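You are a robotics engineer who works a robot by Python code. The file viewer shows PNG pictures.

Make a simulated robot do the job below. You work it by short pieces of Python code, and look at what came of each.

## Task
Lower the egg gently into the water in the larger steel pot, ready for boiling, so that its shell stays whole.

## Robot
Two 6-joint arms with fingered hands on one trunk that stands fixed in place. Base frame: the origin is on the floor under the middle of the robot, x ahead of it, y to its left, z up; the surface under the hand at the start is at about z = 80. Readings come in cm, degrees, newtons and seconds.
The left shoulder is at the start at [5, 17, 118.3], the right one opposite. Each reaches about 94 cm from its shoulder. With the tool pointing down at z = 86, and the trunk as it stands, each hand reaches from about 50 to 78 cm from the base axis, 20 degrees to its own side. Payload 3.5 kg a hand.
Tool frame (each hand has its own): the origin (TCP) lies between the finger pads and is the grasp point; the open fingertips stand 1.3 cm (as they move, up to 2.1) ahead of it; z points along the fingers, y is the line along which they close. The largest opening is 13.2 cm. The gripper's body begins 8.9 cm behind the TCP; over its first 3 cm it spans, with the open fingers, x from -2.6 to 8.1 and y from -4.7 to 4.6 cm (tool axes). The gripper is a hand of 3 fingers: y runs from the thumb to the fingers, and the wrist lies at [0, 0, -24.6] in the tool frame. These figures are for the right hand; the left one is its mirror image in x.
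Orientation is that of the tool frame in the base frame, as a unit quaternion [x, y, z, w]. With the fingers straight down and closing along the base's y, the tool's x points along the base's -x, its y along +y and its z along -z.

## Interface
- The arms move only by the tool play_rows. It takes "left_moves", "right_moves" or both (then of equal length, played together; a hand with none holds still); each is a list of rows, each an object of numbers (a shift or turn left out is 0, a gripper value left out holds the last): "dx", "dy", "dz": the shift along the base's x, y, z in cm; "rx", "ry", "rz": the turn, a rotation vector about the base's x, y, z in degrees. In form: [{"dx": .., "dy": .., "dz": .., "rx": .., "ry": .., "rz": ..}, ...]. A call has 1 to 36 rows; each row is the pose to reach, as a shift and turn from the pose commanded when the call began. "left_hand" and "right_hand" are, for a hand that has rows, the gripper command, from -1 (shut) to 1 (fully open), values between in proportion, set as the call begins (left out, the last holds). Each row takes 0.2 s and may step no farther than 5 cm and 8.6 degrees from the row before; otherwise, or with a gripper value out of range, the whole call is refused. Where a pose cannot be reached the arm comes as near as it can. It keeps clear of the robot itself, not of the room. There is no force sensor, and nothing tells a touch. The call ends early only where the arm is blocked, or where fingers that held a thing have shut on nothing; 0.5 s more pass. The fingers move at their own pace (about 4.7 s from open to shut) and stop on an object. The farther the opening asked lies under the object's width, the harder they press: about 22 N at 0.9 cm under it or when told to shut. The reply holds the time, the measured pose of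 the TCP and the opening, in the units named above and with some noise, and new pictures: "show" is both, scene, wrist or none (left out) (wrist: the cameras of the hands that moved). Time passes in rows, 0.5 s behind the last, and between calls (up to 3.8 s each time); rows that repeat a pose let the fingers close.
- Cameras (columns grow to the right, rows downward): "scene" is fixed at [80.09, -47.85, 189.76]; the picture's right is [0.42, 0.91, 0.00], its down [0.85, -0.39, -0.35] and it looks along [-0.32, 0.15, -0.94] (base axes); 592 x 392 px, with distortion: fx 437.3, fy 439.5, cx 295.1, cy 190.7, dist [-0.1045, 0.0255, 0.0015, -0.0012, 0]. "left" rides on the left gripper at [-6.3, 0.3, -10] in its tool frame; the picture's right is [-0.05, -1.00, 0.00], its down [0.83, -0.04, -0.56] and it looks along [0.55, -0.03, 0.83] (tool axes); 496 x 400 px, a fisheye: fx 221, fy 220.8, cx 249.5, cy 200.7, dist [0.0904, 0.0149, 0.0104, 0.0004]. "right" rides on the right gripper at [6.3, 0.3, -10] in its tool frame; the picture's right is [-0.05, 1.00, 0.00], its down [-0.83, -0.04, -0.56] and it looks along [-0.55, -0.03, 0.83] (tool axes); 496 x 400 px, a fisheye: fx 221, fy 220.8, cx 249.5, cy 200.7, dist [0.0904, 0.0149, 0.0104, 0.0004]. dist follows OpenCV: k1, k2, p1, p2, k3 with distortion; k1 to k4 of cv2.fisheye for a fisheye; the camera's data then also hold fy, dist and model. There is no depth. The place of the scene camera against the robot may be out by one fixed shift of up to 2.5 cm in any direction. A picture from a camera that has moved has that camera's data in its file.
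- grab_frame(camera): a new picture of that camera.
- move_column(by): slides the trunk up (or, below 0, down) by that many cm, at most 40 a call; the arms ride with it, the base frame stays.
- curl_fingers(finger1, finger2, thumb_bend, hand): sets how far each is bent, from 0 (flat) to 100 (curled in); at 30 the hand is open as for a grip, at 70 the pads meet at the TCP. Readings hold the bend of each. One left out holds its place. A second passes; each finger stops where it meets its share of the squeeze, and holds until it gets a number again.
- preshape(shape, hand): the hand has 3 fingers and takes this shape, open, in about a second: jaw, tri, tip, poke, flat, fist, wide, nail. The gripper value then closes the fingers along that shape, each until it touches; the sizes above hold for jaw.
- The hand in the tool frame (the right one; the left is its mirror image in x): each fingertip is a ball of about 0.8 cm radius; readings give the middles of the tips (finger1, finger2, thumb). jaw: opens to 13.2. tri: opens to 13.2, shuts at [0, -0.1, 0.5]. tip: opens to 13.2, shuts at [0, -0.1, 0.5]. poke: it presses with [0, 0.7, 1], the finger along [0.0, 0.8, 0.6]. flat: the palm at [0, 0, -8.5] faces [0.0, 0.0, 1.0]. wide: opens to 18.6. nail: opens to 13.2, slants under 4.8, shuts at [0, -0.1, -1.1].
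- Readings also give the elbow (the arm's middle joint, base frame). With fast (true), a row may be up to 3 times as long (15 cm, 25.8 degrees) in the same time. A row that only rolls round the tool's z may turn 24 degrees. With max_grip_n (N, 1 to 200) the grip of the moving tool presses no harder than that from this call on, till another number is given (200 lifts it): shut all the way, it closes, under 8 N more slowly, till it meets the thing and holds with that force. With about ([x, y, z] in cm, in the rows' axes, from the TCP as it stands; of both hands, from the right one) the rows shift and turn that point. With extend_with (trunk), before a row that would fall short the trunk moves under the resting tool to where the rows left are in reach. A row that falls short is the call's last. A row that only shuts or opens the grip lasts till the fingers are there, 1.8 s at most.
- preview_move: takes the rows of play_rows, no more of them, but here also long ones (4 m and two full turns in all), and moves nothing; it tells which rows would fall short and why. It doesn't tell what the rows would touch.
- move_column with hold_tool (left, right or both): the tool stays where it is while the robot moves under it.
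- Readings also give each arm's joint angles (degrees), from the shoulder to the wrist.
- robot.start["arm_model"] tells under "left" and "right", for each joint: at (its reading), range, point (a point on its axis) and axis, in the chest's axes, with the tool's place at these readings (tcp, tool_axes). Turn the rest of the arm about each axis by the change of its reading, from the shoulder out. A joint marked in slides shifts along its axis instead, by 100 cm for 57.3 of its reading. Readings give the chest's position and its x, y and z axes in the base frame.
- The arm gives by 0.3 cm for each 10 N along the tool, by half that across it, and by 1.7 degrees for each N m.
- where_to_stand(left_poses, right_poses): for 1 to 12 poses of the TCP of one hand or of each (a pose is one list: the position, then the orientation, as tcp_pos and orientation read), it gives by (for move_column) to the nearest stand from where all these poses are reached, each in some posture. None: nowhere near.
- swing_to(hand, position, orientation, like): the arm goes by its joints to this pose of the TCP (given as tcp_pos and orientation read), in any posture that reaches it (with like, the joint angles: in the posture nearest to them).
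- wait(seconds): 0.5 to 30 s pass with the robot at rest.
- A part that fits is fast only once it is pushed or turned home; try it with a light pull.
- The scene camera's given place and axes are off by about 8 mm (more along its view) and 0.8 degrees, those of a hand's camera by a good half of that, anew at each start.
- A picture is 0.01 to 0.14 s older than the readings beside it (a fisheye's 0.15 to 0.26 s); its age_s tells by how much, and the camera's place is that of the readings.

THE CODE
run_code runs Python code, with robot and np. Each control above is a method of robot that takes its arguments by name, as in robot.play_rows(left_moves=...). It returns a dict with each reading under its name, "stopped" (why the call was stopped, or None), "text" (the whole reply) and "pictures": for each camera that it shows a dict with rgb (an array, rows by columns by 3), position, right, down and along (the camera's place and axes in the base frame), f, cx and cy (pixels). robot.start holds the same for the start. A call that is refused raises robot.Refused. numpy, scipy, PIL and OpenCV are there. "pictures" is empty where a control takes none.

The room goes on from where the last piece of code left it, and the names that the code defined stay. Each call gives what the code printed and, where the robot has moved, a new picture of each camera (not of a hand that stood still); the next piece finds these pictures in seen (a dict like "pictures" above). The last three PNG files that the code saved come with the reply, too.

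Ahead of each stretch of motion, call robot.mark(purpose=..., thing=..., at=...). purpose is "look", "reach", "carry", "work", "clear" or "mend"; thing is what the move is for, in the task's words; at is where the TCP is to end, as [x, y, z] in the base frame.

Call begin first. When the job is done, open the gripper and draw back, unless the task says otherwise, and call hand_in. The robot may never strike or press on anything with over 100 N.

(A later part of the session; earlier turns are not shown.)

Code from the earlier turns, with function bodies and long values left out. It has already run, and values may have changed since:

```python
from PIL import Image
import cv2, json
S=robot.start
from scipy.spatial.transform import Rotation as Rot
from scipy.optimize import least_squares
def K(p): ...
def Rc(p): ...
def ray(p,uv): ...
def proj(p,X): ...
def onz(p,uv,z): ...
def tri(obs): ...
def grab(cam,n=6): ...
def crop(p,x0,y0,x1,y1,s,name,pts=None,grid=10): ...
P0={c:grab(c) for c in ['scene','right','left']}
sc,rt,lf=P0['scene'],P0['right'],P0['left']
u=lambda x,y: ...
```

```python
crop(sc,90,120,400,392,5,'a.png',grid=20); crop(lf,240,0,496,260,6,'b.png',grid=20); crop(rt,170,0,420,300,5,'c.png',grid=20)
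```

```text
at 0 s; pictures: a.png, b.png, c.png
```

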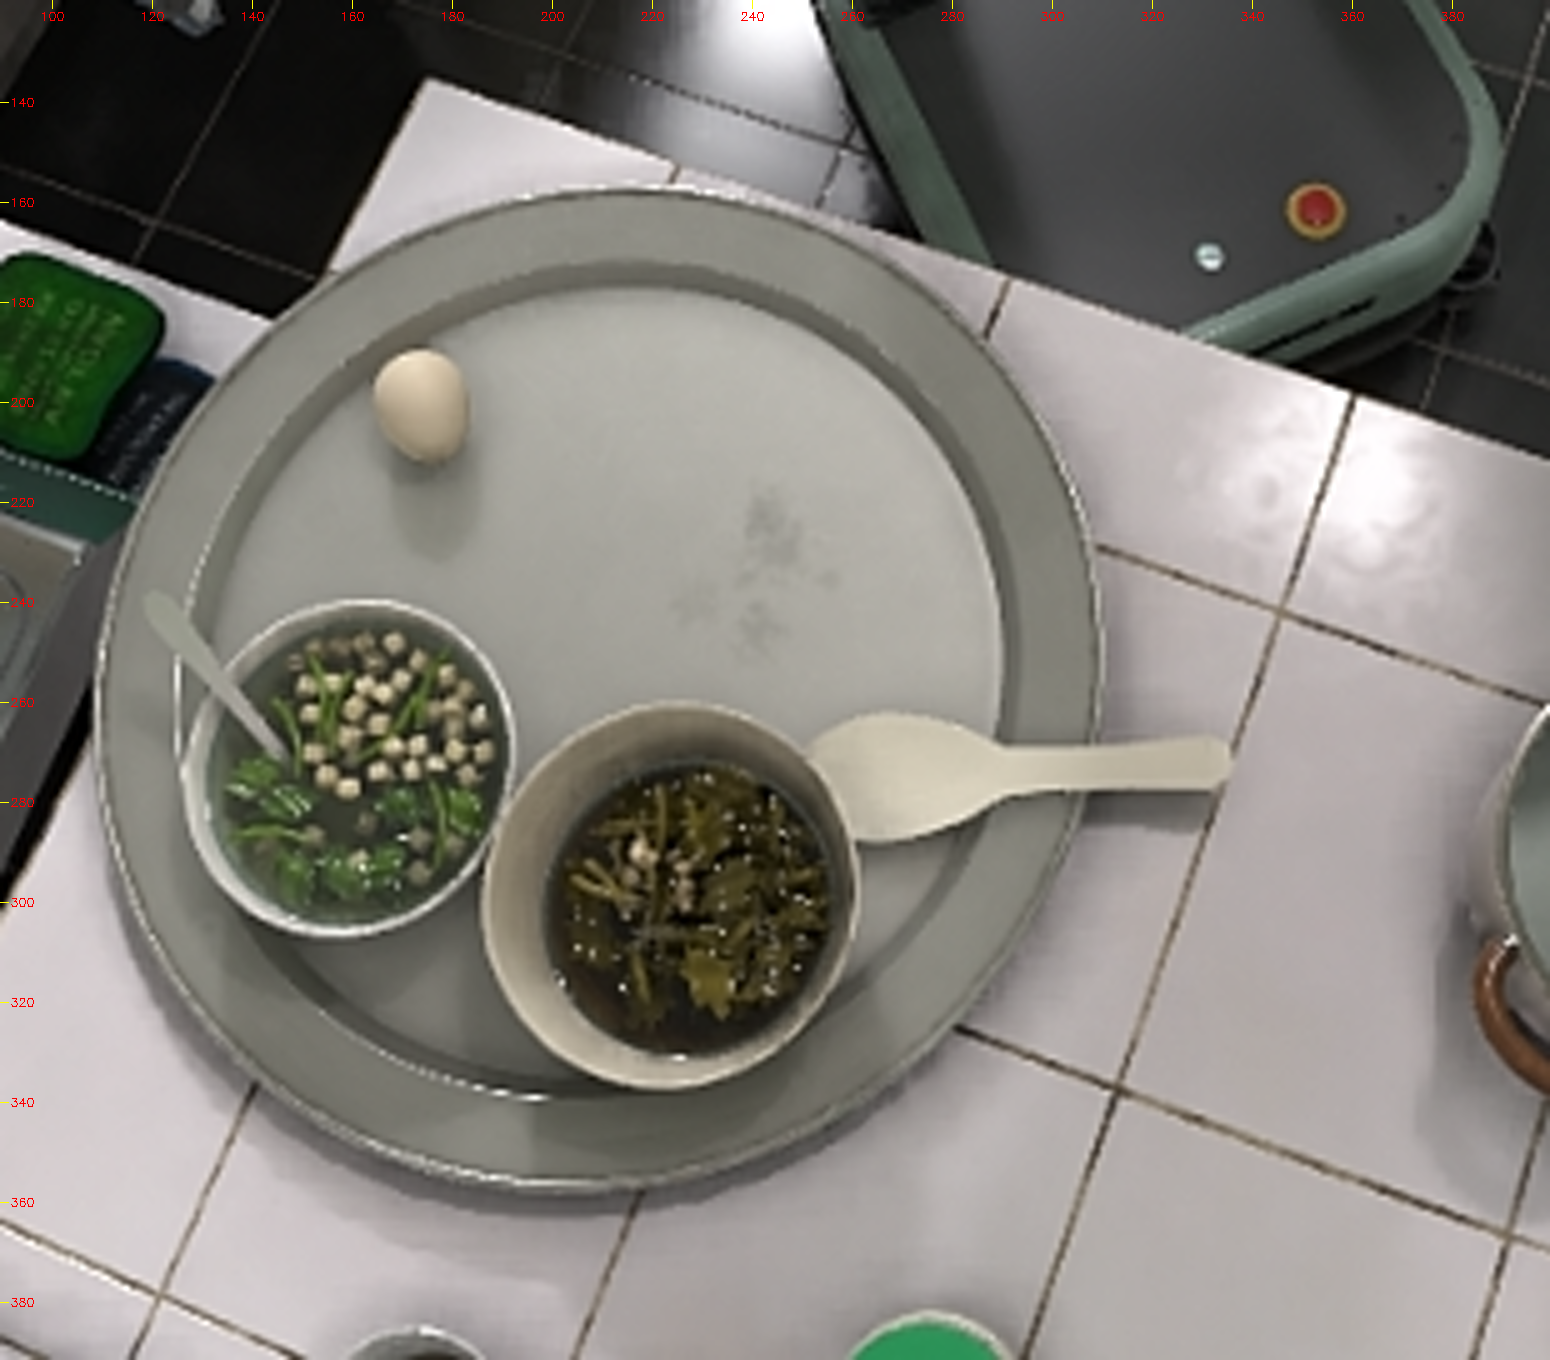

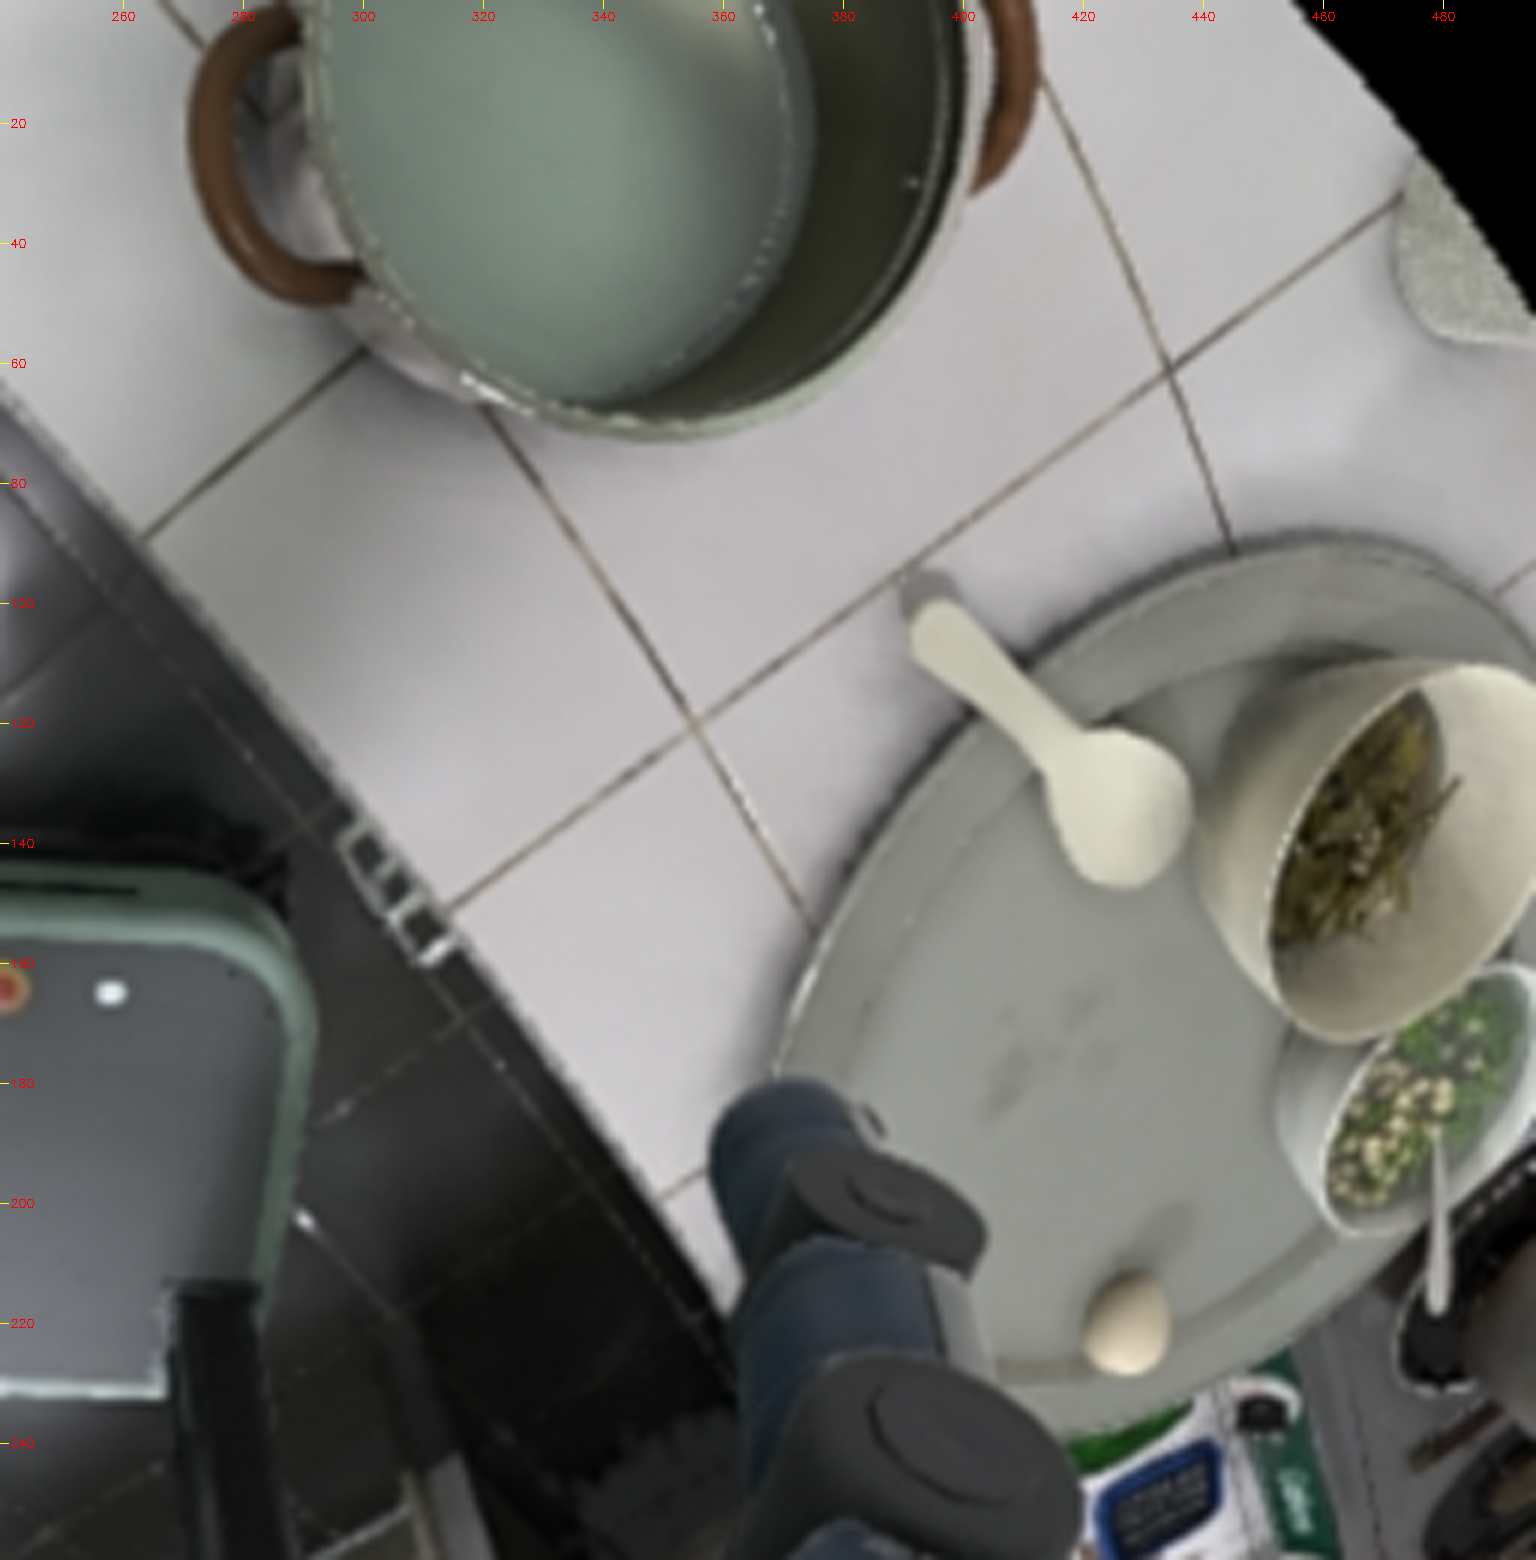

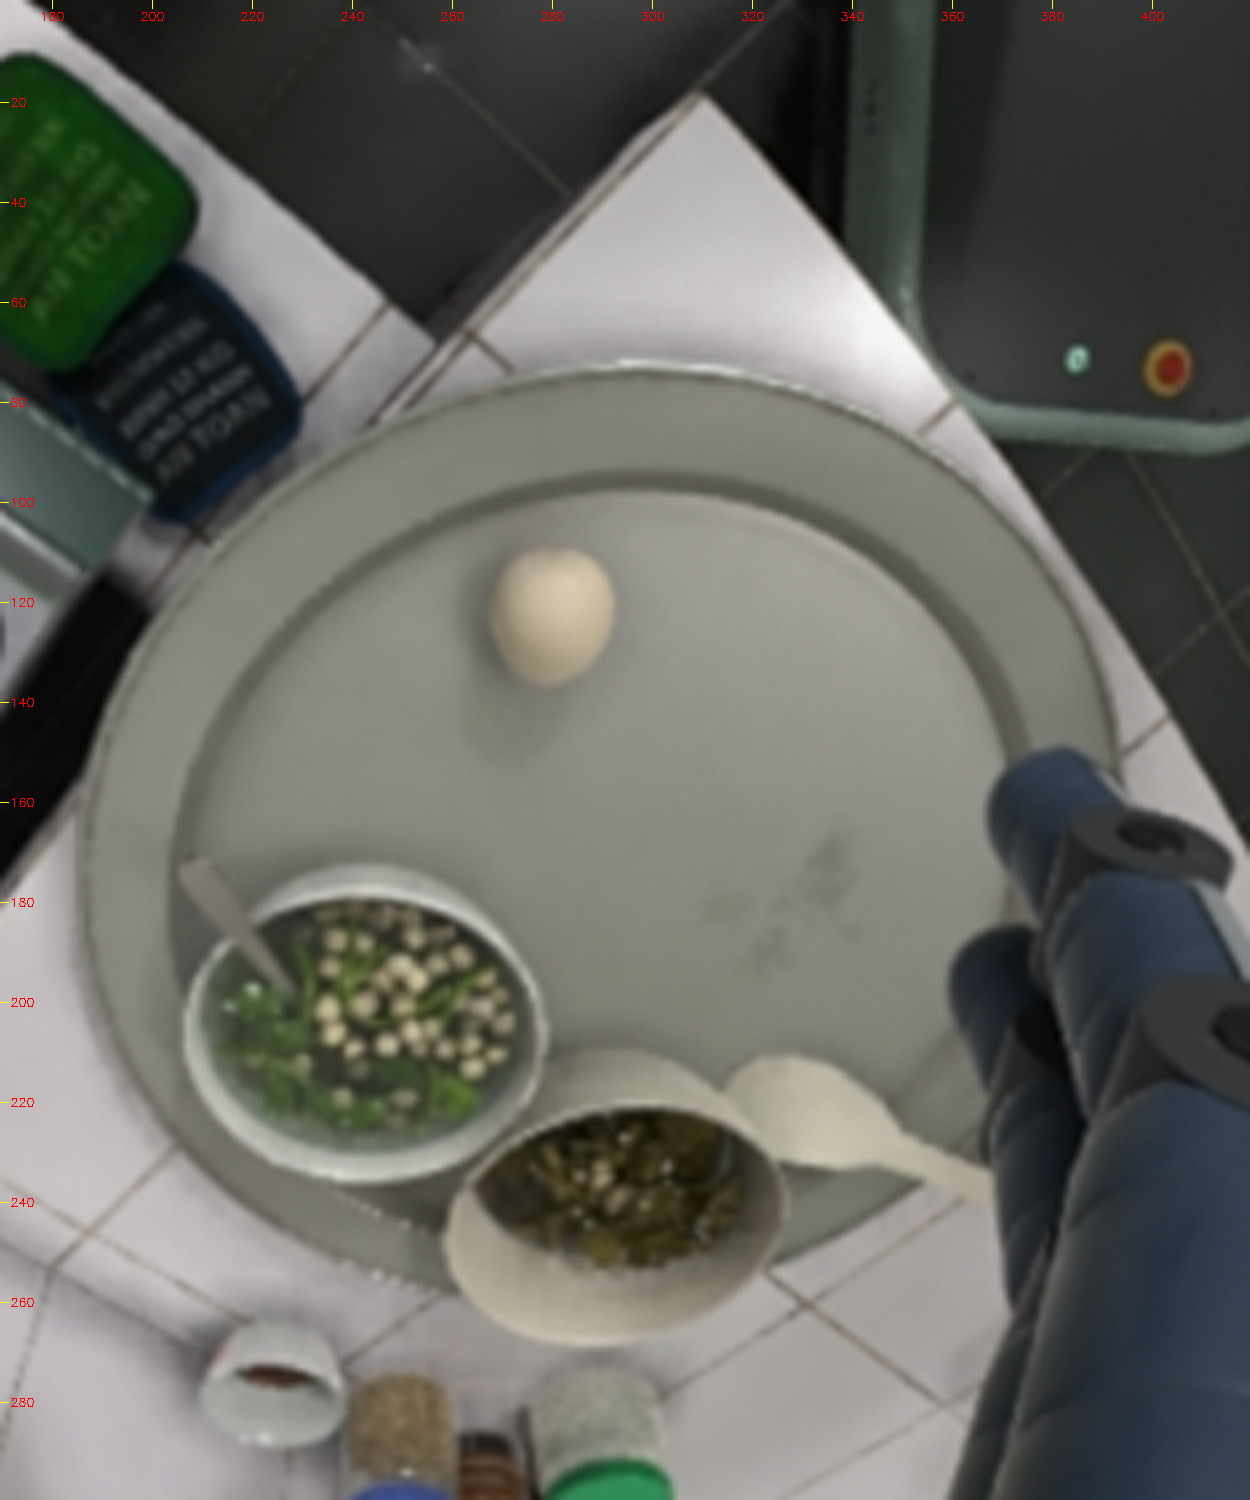

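```python
def cv(x0,y0,s): return lambda x,y:np.array([x0+(x+.5)/s-.5,y0+(y+.5)/s-.5])
a=cv(90,120,5);b=cv(240,0,6);c=cv(170,0,5)
OBS=[]
def add(cam,d):
    for k,v in d.items(): OBS.append((cam,k,np.array(v)))
add('sc',dict(corner=a(428,78),E1=a(679,166),E2=a(1009,279),E3=a(1356,394),T31=a(1281,613),T32=a(1118,1089),T42=a(1508,1239),T13=a(161,1296),led=a(1209,256),estop=a(1317,207),egg=a(422,404),stain=a(829,579),spoon=a(156,597),paddle=a(1232,763),E4=u(1296,671),E5=u(1511,743)))
add('lf',dict(E2=b(657,1202),E3=b(449,911),E4=b(143,541),T31=b(696,727),T32=b(1170,371),led=b(110,993),egg=b(1128,1325),stain=b(1008,1012),spoon=b(1438,1314),paddle=b(922,611),E5=u(601,63),estop=u(719,495)))
add('rt',dict(corner=c(704,94),E1=c(957,402),E2=c(1169,716),T32=c(806,1305),T13=c(84,1237),T42=c(945,1408),led=c(1077,359),estop=c(1171,368),egg=c(552,614),stain=c(850,934),spoon=c(193,864)))
CAMS={'sc':(sc,0),'rt':(rt,1),'lf':(lf,2)}
def corr(p,e):
    q=dict(p);R=Rc(p)
    q['position']=p['position']+e[:3]@R
    R2=Rot.from_rotvec(np.radians(e[3:])).as_matrix()@R
    q['right'],q['down'],q['along']=R2
    return q
KNOWN=[]
def BA(verbose=True):
    names=sorted({k for _,k,_ in OBS})
    flat=[k for k in names if k[0] in 'ET' or k=='corner']
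    X0=[]
    for k in names:
        o=[(CAMS[cn][0],uv) for cn,kk,uv in OBS if kk==k]
        X0.append(tri(o)[0] if len(o)>1 and k not in flat else onz(o[0][0],o[0][1],80)[0])
    def res(x):
        E=x[:18].reshape(3,6);z=x[18];X=dict(zip(names,x[19:].reshape(-1,3)))
        C={n:corr(p,E[i]) for n,(p,i) in CAMS.items()}
        r=[(proj(C[cn],X[k])[0]-uv)/.4 for cn,k,uv in OBS]
        r+=[(proj(C[cn],P)[0]-uv)/s for cn,P,uv,s in KNOWN]
        r+=[E[0]/[1.3,1.3,1.5,.5,.5,.5],E[1]/[.3,.3,.35,.3,.3,.3],E[2]/[.3,.3,.35,.3,.3,.3]]
        r+=[np.array([(X[k][2]-z)/.05 for k in flat])]
        return np.concatenate(r)
    s=least_squares(res,np.r_[np.zeros(18),80,np.ravel(X0)],loss='soft_l1',f_scale=2)
    cov=np.linalg.inv(s.jac.T@s.jac);sd=np.sqrt(np.diag(cov))
    E=s.x[:18].reshape(3,6);X=dict(zip(names,s.x[19:].reshape(-1,3)))
    if verbose:
        print(E.round(2));print('z',s.x[18],sd[18],'cost',s.cost)
        for i,k in enumerate(names): print(k,X[k].round(2),sd[19+3*i:22+3*i].round(2),[(cn,(s.fun[2*j:2*j+2]*.4).round(1).tolist()) for j,(cn,kk,_) in enumerate(OBS) if kk==k])
        print(s.fun[2*len(OBS):2*len(OBS)+2*len(KNOWN)].round(1))
    return E,X,s.x[18]
E,X,zc=BA()
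def toolR(q): return Rot.from_quat(q).as_matrix()
tips={h:np.array(S[h+'_tcp_pos'])+np.array(S[h+'_fingertips'])@toolR(S[h+'_orientation']).T for h in ['left','right']}
def ball(p,C,r,n=60):
    d=C-p['position'];D=np.linalg.norm(d);d/=D;e1=np.cross(d,[1,0,0.1]);e1/=np.linalg.norm(e1);e2=np.cross(d,e1);t=np.linspace(0,2*np.pi,n)[:,None]
    rr=r*D/np.sqrt(D*D-r*r)
    return proj(p,C+rr*(np.cos(t)*e1+np.sin(t)*e2))
scc,rtc,lfc=corr(sc,E[0]),corr(rt,E[1]),corr(lf,E[2])
i1=crop(sc,30,80,150,170,8,None,[(ball(scc,t,.8,20),(255,0,0)) for t in tips['right']])
i2=crop(sc,460,100,580,190,8,None,[(ball(scc,t,.8,20),(255,0,0)) for t in tips['left']])
Image.fromarray(np.vstack([i1,i2])).save('a.png')
crop(rt,80,130,430,240,5,'b.png',[(ball(rtc,t,.8),(255,0,0)) for t in tips['right']]+[(ball(rt,t,.8),(0,255,0)) for t in tips['right']],20)
crop(lf,70,130,420,240,5,'c.png',[(ball(lfc,t,.8),(255,0,0)) for t in tips['left']]+[(ball(lf,t,.8),(0,255,0)) for t in tips['left']],20)
```

```text
[[ 0.14 -1.66 -1.17 -0.01  0.23 -0.15]
 [-0.1   0.09  0.41  0.13 -0.13 -0.31]
 [-0.09  0.2   0.01  0.33  0.01 -0.17]]
z 79.56947196285412 0.4156130683844706 cost 16.196565831778095
E1 [ 21.97 -43.22  79.57] [0.32 0.28 0.42] [('sc', [0.2, -0.0]), ('rt', [-0.1, -0.0])]
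E2 [ 36.   -29.04  79.56] [0.3  0.27 0.42] [('sc', [0.2, -0.5]), ('lf', [0.6, -0.3]), ('rt', [0.1, -0.0])]
E3 [ 50.17 -14.85  79.57] [0.3  0.28 0.42] [('sc', [-0.1, 0.0]), ('lf', [-0.1, -0.1])]
E4 [64.36 -0.68 79.57] [0.33 0.32 0.42] [('sc', [-0.2, -0.5]), ('lf', [0.1, -0.4])]
E5 [78.57 13.48 79.58] [0.39 0.4  0.42] [('sc', [-0.4, 0.3]), ('lf', [-0.3, 0.1])]
T13 [ 67.05 -88.57  79.58] [0.37 0.44 0.42] [('sc', [-0.2, 0.2]), ('rt', [0.5, -0.4])]
T31 [ 59.26 -24.04  79.57] [0.3  0.27 0.42] [('sc', [-0.0, -0.1]), ('lf', [0.0, -0.1])]
T32 [ 77.25 -42.08  79.56] [0.35 0.29 0.42] [('sc', [-0.1, 0.1]), ('lf', [-0.1, 0.2]), ('rt', [0.1, 0.4])]
T42 [ 91.57 -27.93  79.56] [0.42 0.31 0.42] [('sc', [0.1, -0.3]), ('rt', [-0.4, 0.4])]
corner [ 10.48 -54.52  79.57] [0.37 0.3  0.42] [('sc', [-0.0, 0.0]), ('rt', [0.0, -0.0])]
egg [ 30.55 -60.95  82.24] [0.3  0.3  0.44] [('sc', [0.2, 0.1]), ('lf', [-0.1, 0.4]), ('rt', [-0.2, 0.0])]
estop [20.2   5.67 25.33] [0.46 0.48 0.93] [('sc', [0.0, 0.0]), ('lf', [0.0, 0.1]), ('rt', [-0.0, 0.0])]
led [20.24 -4.3  24.84] [0.45 0.44 0.92] [('sc', [0.3, 0.0]), ('lf', [0.2, 0.0]), ('rt', [-0.0, -0.1])]
paddle [ 65.77 -30.48  83.45] [0.31 0.27 0.42] [('sc', [0.1, 0.2]), ('lf', [-0.0, 0.2])]
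spoon [ 37.51 -75.39  89.52] [0.31 0.34 0.41] [('sc', [-0.3, -0.2]), ('lf', [-0.1, -0.3]), ('rt', [0.1, 0.1])]
stain [ 47.84 -44.84  79.77] [0.3  0.27 0.43] [('sc', [0.3, 0.4]), ('lf', [0.1, 0.5]), ('rt', [-0.0, -0.1])]
[]
at 0 s; pictures: a.png, b.png, c.png
```

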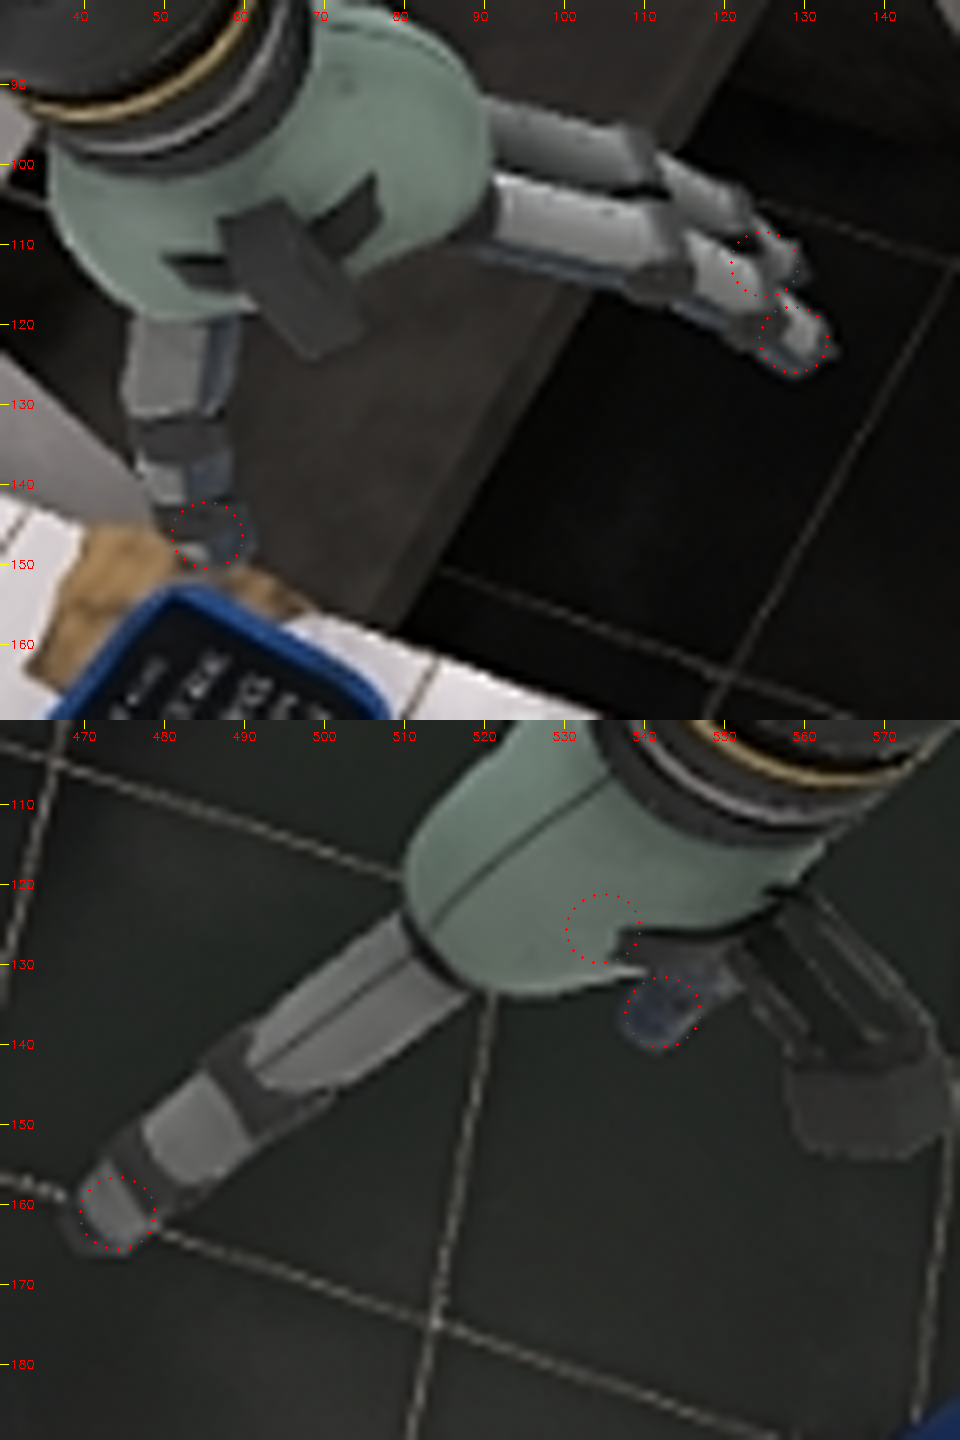

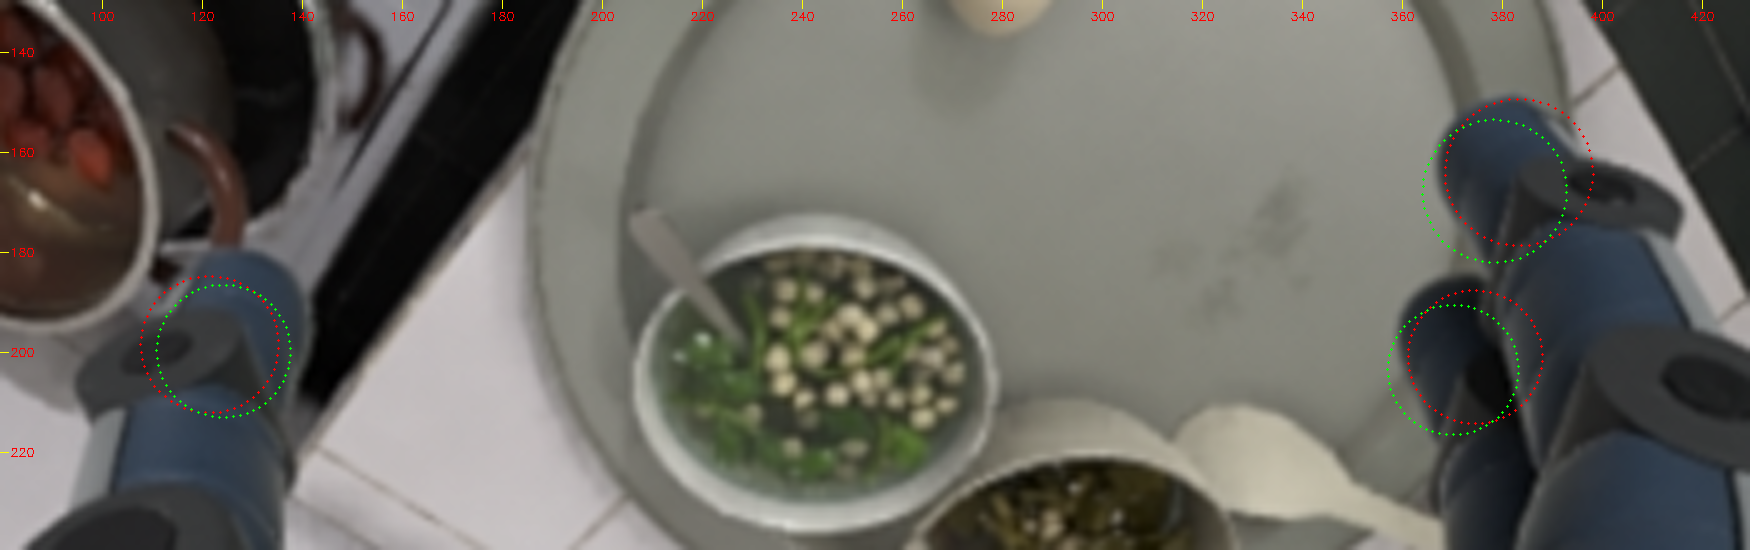

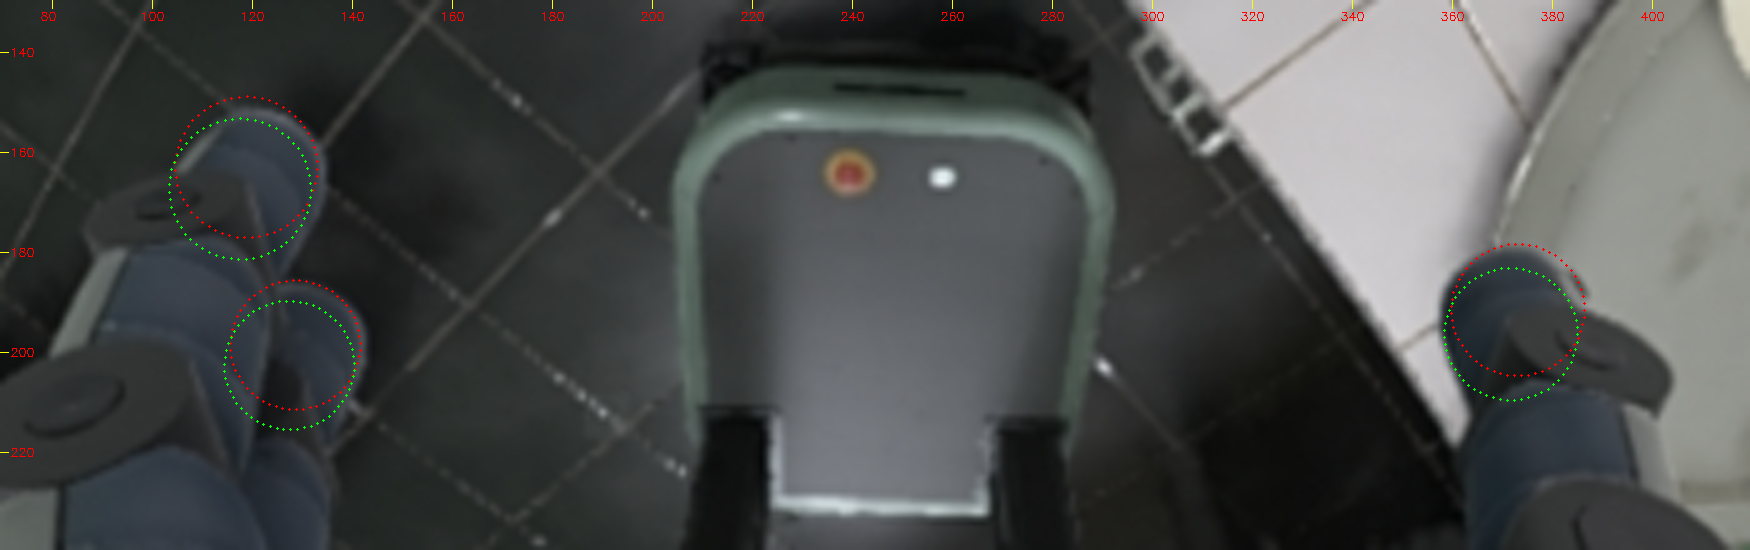

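```python
a=cv(370,230,9);b=cv(260,0,8)
rim_s=[a(*p) for p in [(540,167),(670,193),(760,238),(860,331),(915,425),(946,560),(940,680),(895,795),(820,880),(740,930),(650,952),(560,955),(440,932),(320,858),(240,760),(195,640),(188,520),(205,400),(255,300),(320,237),(400,188)]]
rim_l=[b(*p) for p in [(257,40),(258,130),(283,250),(330,350),(400,445),(480,515),(580,558),(700,578),(800,568),(900,530),(990,460),(1070,365),(1118,260),(1135,150),(1135,50)]]
wat_s=[a(*p) for p in [(330,275),(450,257),(560,272),(660,320),(740,395),(795,500),(815,620),(800,730),(755,820),(690,890),(600,932)]]
wat_l=[b(*p) for p in [(895,20),(920,100),(928,190),(912,300),(872,400),(800,475),(720,520),(660,535)]]
spk_s=[a(*p) for p in [(400,284),(480,283),(605,320),(680,375),(757,490),(790,680),(730,825),(665,885),(570,932)]]
spk_l=[b(*p) for p in [(852,12),(867,48),(887,190),(882,275),(854,350),(840,374),(748,472)]]
def fitc(sets,x0):
    def r(x): return np.concatenate([np.linalg.norm(onz(p,uv,x[2])[:,:2]-x[:2],axis=1)-x[3] for p,uv in sets])
    s=least_squares(r,x0);return s.x.round(2),s.fun.std().round(3)
print('rim',fitc([(scc,rim_s),(lfc,rim_l)],[78,-12,90,10]))
print('water',fitc([(scc,wat_s),(lfc,wat_l)],[78,-12,84,10]))
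print('spark',fitc([(scc,spk_s),(lfc,spk_l)],[78,-12,84,10]))
r2_r=[u(*p) for p in [(130,440),(150,388),(210,369),(280,405),(325,470),(330,530),(300,575),(250,583),(190,550),(145,490)]]
r2_s=[u(*p) for p in [(0,714),(50,707),(100,735),(118,790),(100,850),(55,895),(0,913)]]
print('small pot',fitc([(scc,r2_s),(rtc,r2_r)],[30,-100,95,8]))
Image.fromarray(np.hstack([crop(sc,157,184,191,218,18,None),crop(rt,263,106,297,140,18,None),crop(lf,411,203,445,237,18,None)])).save('a.png')
```

```text
rim (array([ 79.97, -13.39,  90.73,   9.96]), np.float64(0.09))
water (array([ 79.87, -13.35,  82.4 ,   9.45]), np.float64(0.103))
spark (array([ 80.01, -13.32,  80.92,   9.13]), np.float64(0.073))
small pot (array([  32.41, -104.51,   88.83,    8.5 ]), np.float64(0.111))
at 0 s; pictures: a.png
```

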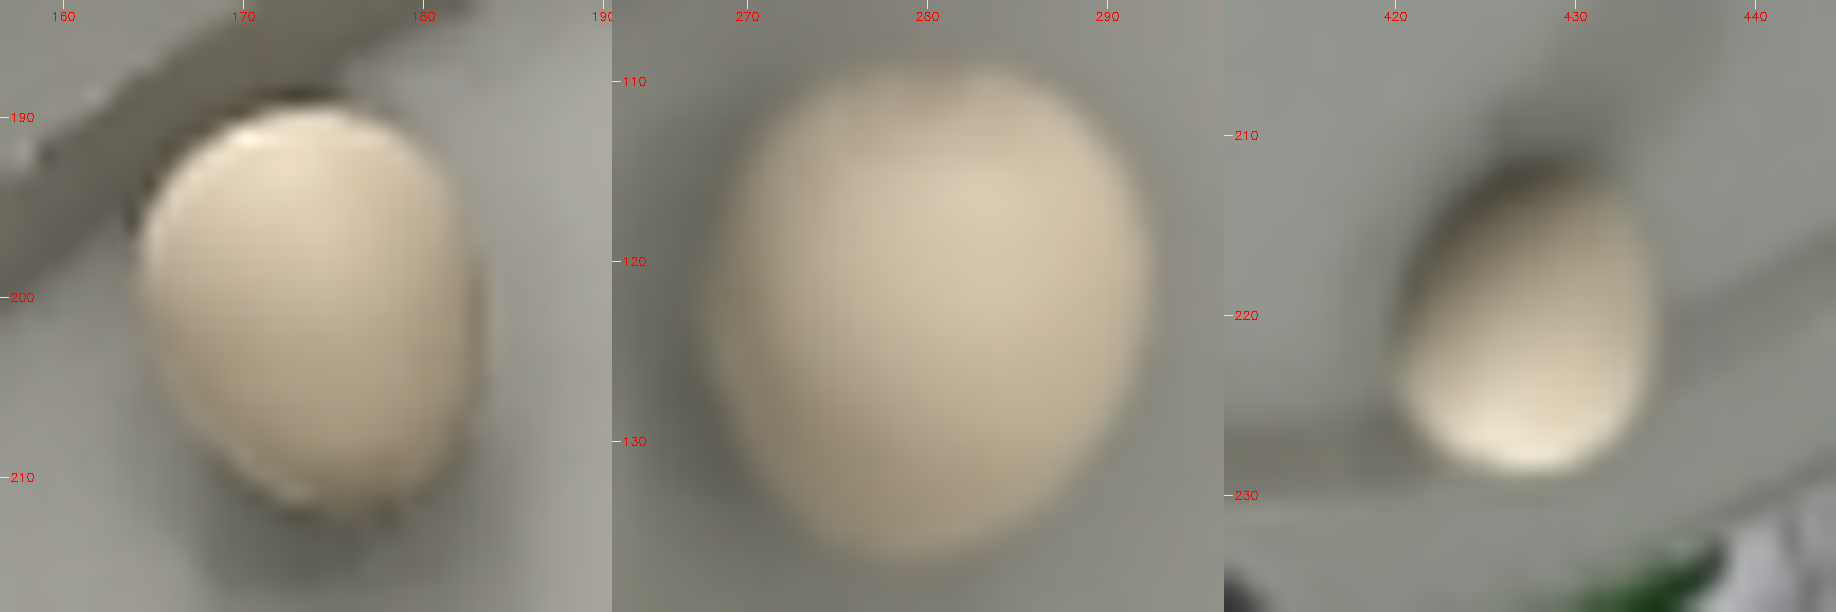

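```python
a=cv(157,184,18);c=cv(263,106,18);b=cv(411,203,18)
es=[a(*p) for p in [(310,106),(380,120),(440,172),(472,245),(486,330),(478,420),(440,485),(370,518),(290,505),(215,452),(165,375),(142,290),(146,220),(180,160),(240,120)]]
er=[c(p[0]-612,p[1]) for p in [(930,62),(1020,75),(1100,135),(1145,220),(1150,310),(1120,410),(1060,495),(990,545),(910,562),(830,535),(760,465),(718,380),(710,290),(735,185),(790,108),(860,70)]]
el=[b(p[0]-1224,p[1]) for p in [(1530,474),(1600,455),(1645,395),(1657,310),(1640,225),(1398,370),(1425,430),(1475,465),(1400,300),(1440,220)]]
def eggpts(x,n=40):
    C=x[:3];az,elv,L,r,k=x[3:8]
    ax=np.array([np.cos(elv)*np.cos(az),np.cos(elv)*np.sin(az),np.sin(elv)]);e1=np.cross(ax,[0,0,1]);e1/=np.linalg.norm(e1);e2=np.cross(ax,e1)
    t,ph=np.meshgrid(np.linspace(0,np.pi,n),np.linspace(0,2*np.pi,2*n));t=t.ravel()[:,None];ph=ph.ravel()[:,None]
    return C+L*np.cos(t)*ax+r*np.sin(t)*(1-k*np.cos(t))*(np.cos(ph)*e1+np.sin(ph)*e2)
from scipy.spatial import ConvexHull
def sil(p,P,uv):
    h=ConvexHull(proj(p,P)).equations
    return (np.array(uv)@h[:,:2].T+h[:,2]).max(1)
def fitegg(sets,x0):
    s=least_squares(lambda x:np.concatenate([sil(p,eggpts(x),uv) for p,uv in sets]),x0,diff_step=1e-4)
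    print(s.x.round(2),np.degrees(s.x[3:5]).round(1),s.fun.std());return s.x
eg=fitegg([(scc,es),(rtc,er),(lfc,el)],[30.55,-60.95,82.2,-.15,.05,3,2.3,.1])
def ori(az,tilt=0,taz=None):
    # tool x at azimuth az, fingers down, then leaned outward (towards taz) by tilt
    taz=az if taz is None else taz
    R0=Rot.from_euler('z',az-180,degrees=True)*Rot.from_quat([0,1,0,0])
    axv=np.array([np.sin(np.radians(taz)),-np.cos(np.radians(taz)),0])
    return Rot.from_rotvec(axv*np.radians(tilt))*R0
print(ori(3,28).as_matrix().round(2))
for t in [20,24,26,28,30,32]:
    print(t,robot.where_to_stand(right_poses=[[80,-13.4,82.5]+ori(3,t).as_quat().tolist(),[80,-13.4,97]+ori(3,t).as_quat().tolist(),[30.5,-61,82]+ori(-8).as_quat().tolist()])['text'])
```

```text
[ 3.074e+01 -6.093e+01  8.222e+01 -7.000e-02 -4.400e-01  3.100e+00
  2.450e+00  1.200e-01] [ -3.9 -25.4] 0.1737349984693953
[[ 0.88  0.05  0.47]
 [ 0.05 -1.    0.02]
 [ 0.47 -0.   -0.88]]
20 by: None
24 by: -10.0
26 by: 0.0
28 by: 0.0
30 by: 0.0
32 by: 0.0
at 0 s; pictures: scene
```

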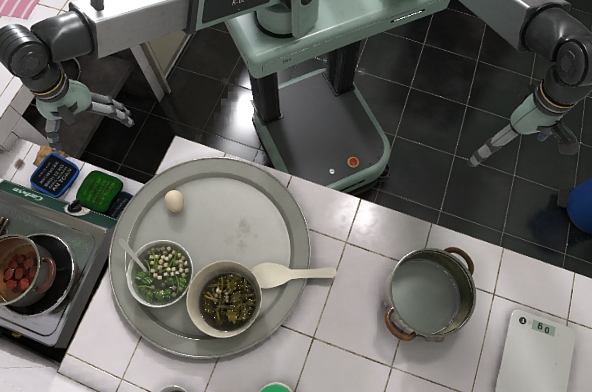

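```python
def ease(n,a=.25):
    t=(np.arange(n)+.5)/n; v=np.minimum(1,np.minimum(t/a,(1-t)/a)); v=np.sin(v*np.pi/2); s=np.cumsum(v); return s/s[-1]
def row(d,rv=(0,0,0)): return dict(zip(['dx','dy','dz','rx','ry','rz'],[float(round(v,3)) for v in [*d,*rv]]))
p0=np.array(S['right_tcp_pos']);R0=Rot.from_quat([0,1,0,0])
def rel(p,R,p0=p0,R0=R0): return row(np.array(p)-p0,np.degrees((R*R0.inv()).as_rotvec()))
rows=[rel([27,-65,110],ori(120)),rel([28.5,-63,101],ori(60)),rel([30.4,-60.9,91],ori(-4)),rel([30.4,-60.9,82.8],ori(-4)),rel([30.4,-60.9,95],ori(-4)),rel([52,-38,99],ori(0,12)),rel([77,-13.5,97],ori(3,26)),rel([80,-13.4,90],ori(3,28)),rel([80,-13.4,82.8],ori(3,28))]
print(robot.preview_move(right_moves=rows)['text'])
pre=np.array([30.4,-60.9,90.5])
s=ease(28,.2)
reach=[row((pre-p0)*[min(1,k*1.15),min(1,k*1.15),k],(0,0,-184*k)) for k in s]
print(np.diff(np.r_[0,s]).max()*184)
print(robot.preview_move(right_moves=reach)['text'])
```

```text
right hand would fall short: row 3, 4, 5, 6 (row 3: joint 6 at its end (1 is at the shoulder); short by 5.3 cm and 155.0 degrees; another posture of the arm reaches the last pose; with extend_with the robot looks for a place from which the rows are in reach)
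right fingertips at the last pose, as now bent (base frame): [[81.7, -20.7, 83.0], [79.6, -20.8, 81.8], [79.8, -5.8, 82.5]]
7.681223903663945
every row is in reach
right fingertips at the last pose, as now bent (base frame): [[31.1, -68.3, 90.1], [28.7, -68.1, 90.1], [30.9, -53.4, 90.1]]
at 0 s; pictures: scene
```

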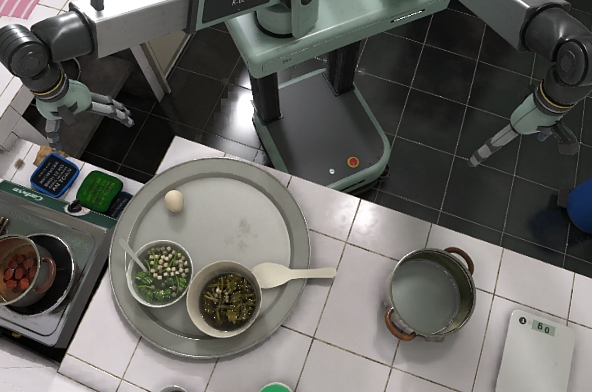

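```python
def relu(p,R):
    rv=np.degrees((R*R0.inv()).as_rotvec())
    if rv[2]>0: n=np.linalg.norm(rv); rv=rv/n*(n-360)
    return row(np.array(p)-p0,rv)
rows=[relu([27,-65,110],ori(120)),relu([28.5,-63,101],ori(60)),relu([30.4,-60.9,91],ori(-4)),relu([30.4,-60.9,82.8],ori(-4)),relu([30.4,-60.9,95],ori(-4)),relu([46,-52,99],ori(-4,3)),relu([60,-37,99],ori(0,12)),relu([77,-13.5,97],ori(3,26)),relu([80,-13.4,90],ori(3,28)),relu([80,-13.4,82.8],ori(3,28))]
print(robot.preview_move(right_moves=rows)['text'])
```

```text
every row is in reach
right fingertips at the last pose, as now bent (base frame): [[81.7, -20.7, 83.0], [79.6, -20.8, 81.8], [79.8, -5.8, 82.5]]
at 0 s; pictures: scene
```

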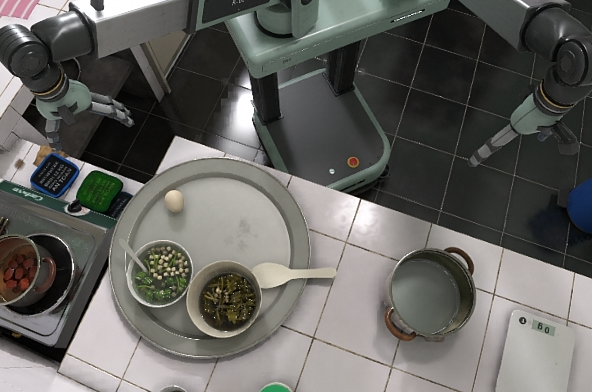

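```python
robot.mark(purpose="reach",thing="egg",at=[30.4,-60.9,82.8])
r=robot.play_rows(right_moves=reach,right_hand=0.15)
print(r['text'])
r1=r
rt1=grab('right');sc1=grab('scene')
crop(rt1,0,0,496,400,3,'a.png',None,20);crop(sc1,0,0,330,300,4,'b.png',None,20)
```

```text
clock: 6.8
left_tcp_pos: [63.33, 2.43, 121.84]
left_orientation: [0.0, 1.0, 0.002, 0.0]
left_opening: 13.19
left_shape: jaw
left_bend: [30.0, 30.0, 30.0]
left_fingertips: [[-1.21, 7.47, 0.51], [1.19, 7.43, 0.47], [-0.08, -7.52, 0.4]]
left_joint angles: [-14.0, 115.1, 0.0, 14.0, -0.1, -115.1, 104.0]
left_elbow: [54.54, 4.55, 142.26]
right_tcp_pos: [30.35, -60.96, 90.35]
right_orientation: [0.999, -0.035, 0.001, -0.001]
right_opening: 7.51
right_shape: jaw
right_bend: [47.0, 47.0, 48.0]
right_fingertips: [[1.21, 4.56, 0.4], [-1.18, 4.58, 0.48], [-0.01, -4.63, 0.33]]
right_joint angles: [60.0, 86.5, 0.0, 5.0, 0.1, -86.6, 34.0]
right_elbow: [25.63, -52.57, 115.6]
right joints allow a turn about the tool's z of: [130.0, -200.0]
trunk travel left (down, up): [-66.8, 4.2]
chest position: [-0.13, -0.1, 118.34]
chest axes: [[1.0, 0.0, 0.0], [0.0, 1.0, 0.0007], [0.0, -0.0007, 1.0]]
at 7 s; pictures: scene, right, a.png, b.png
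```

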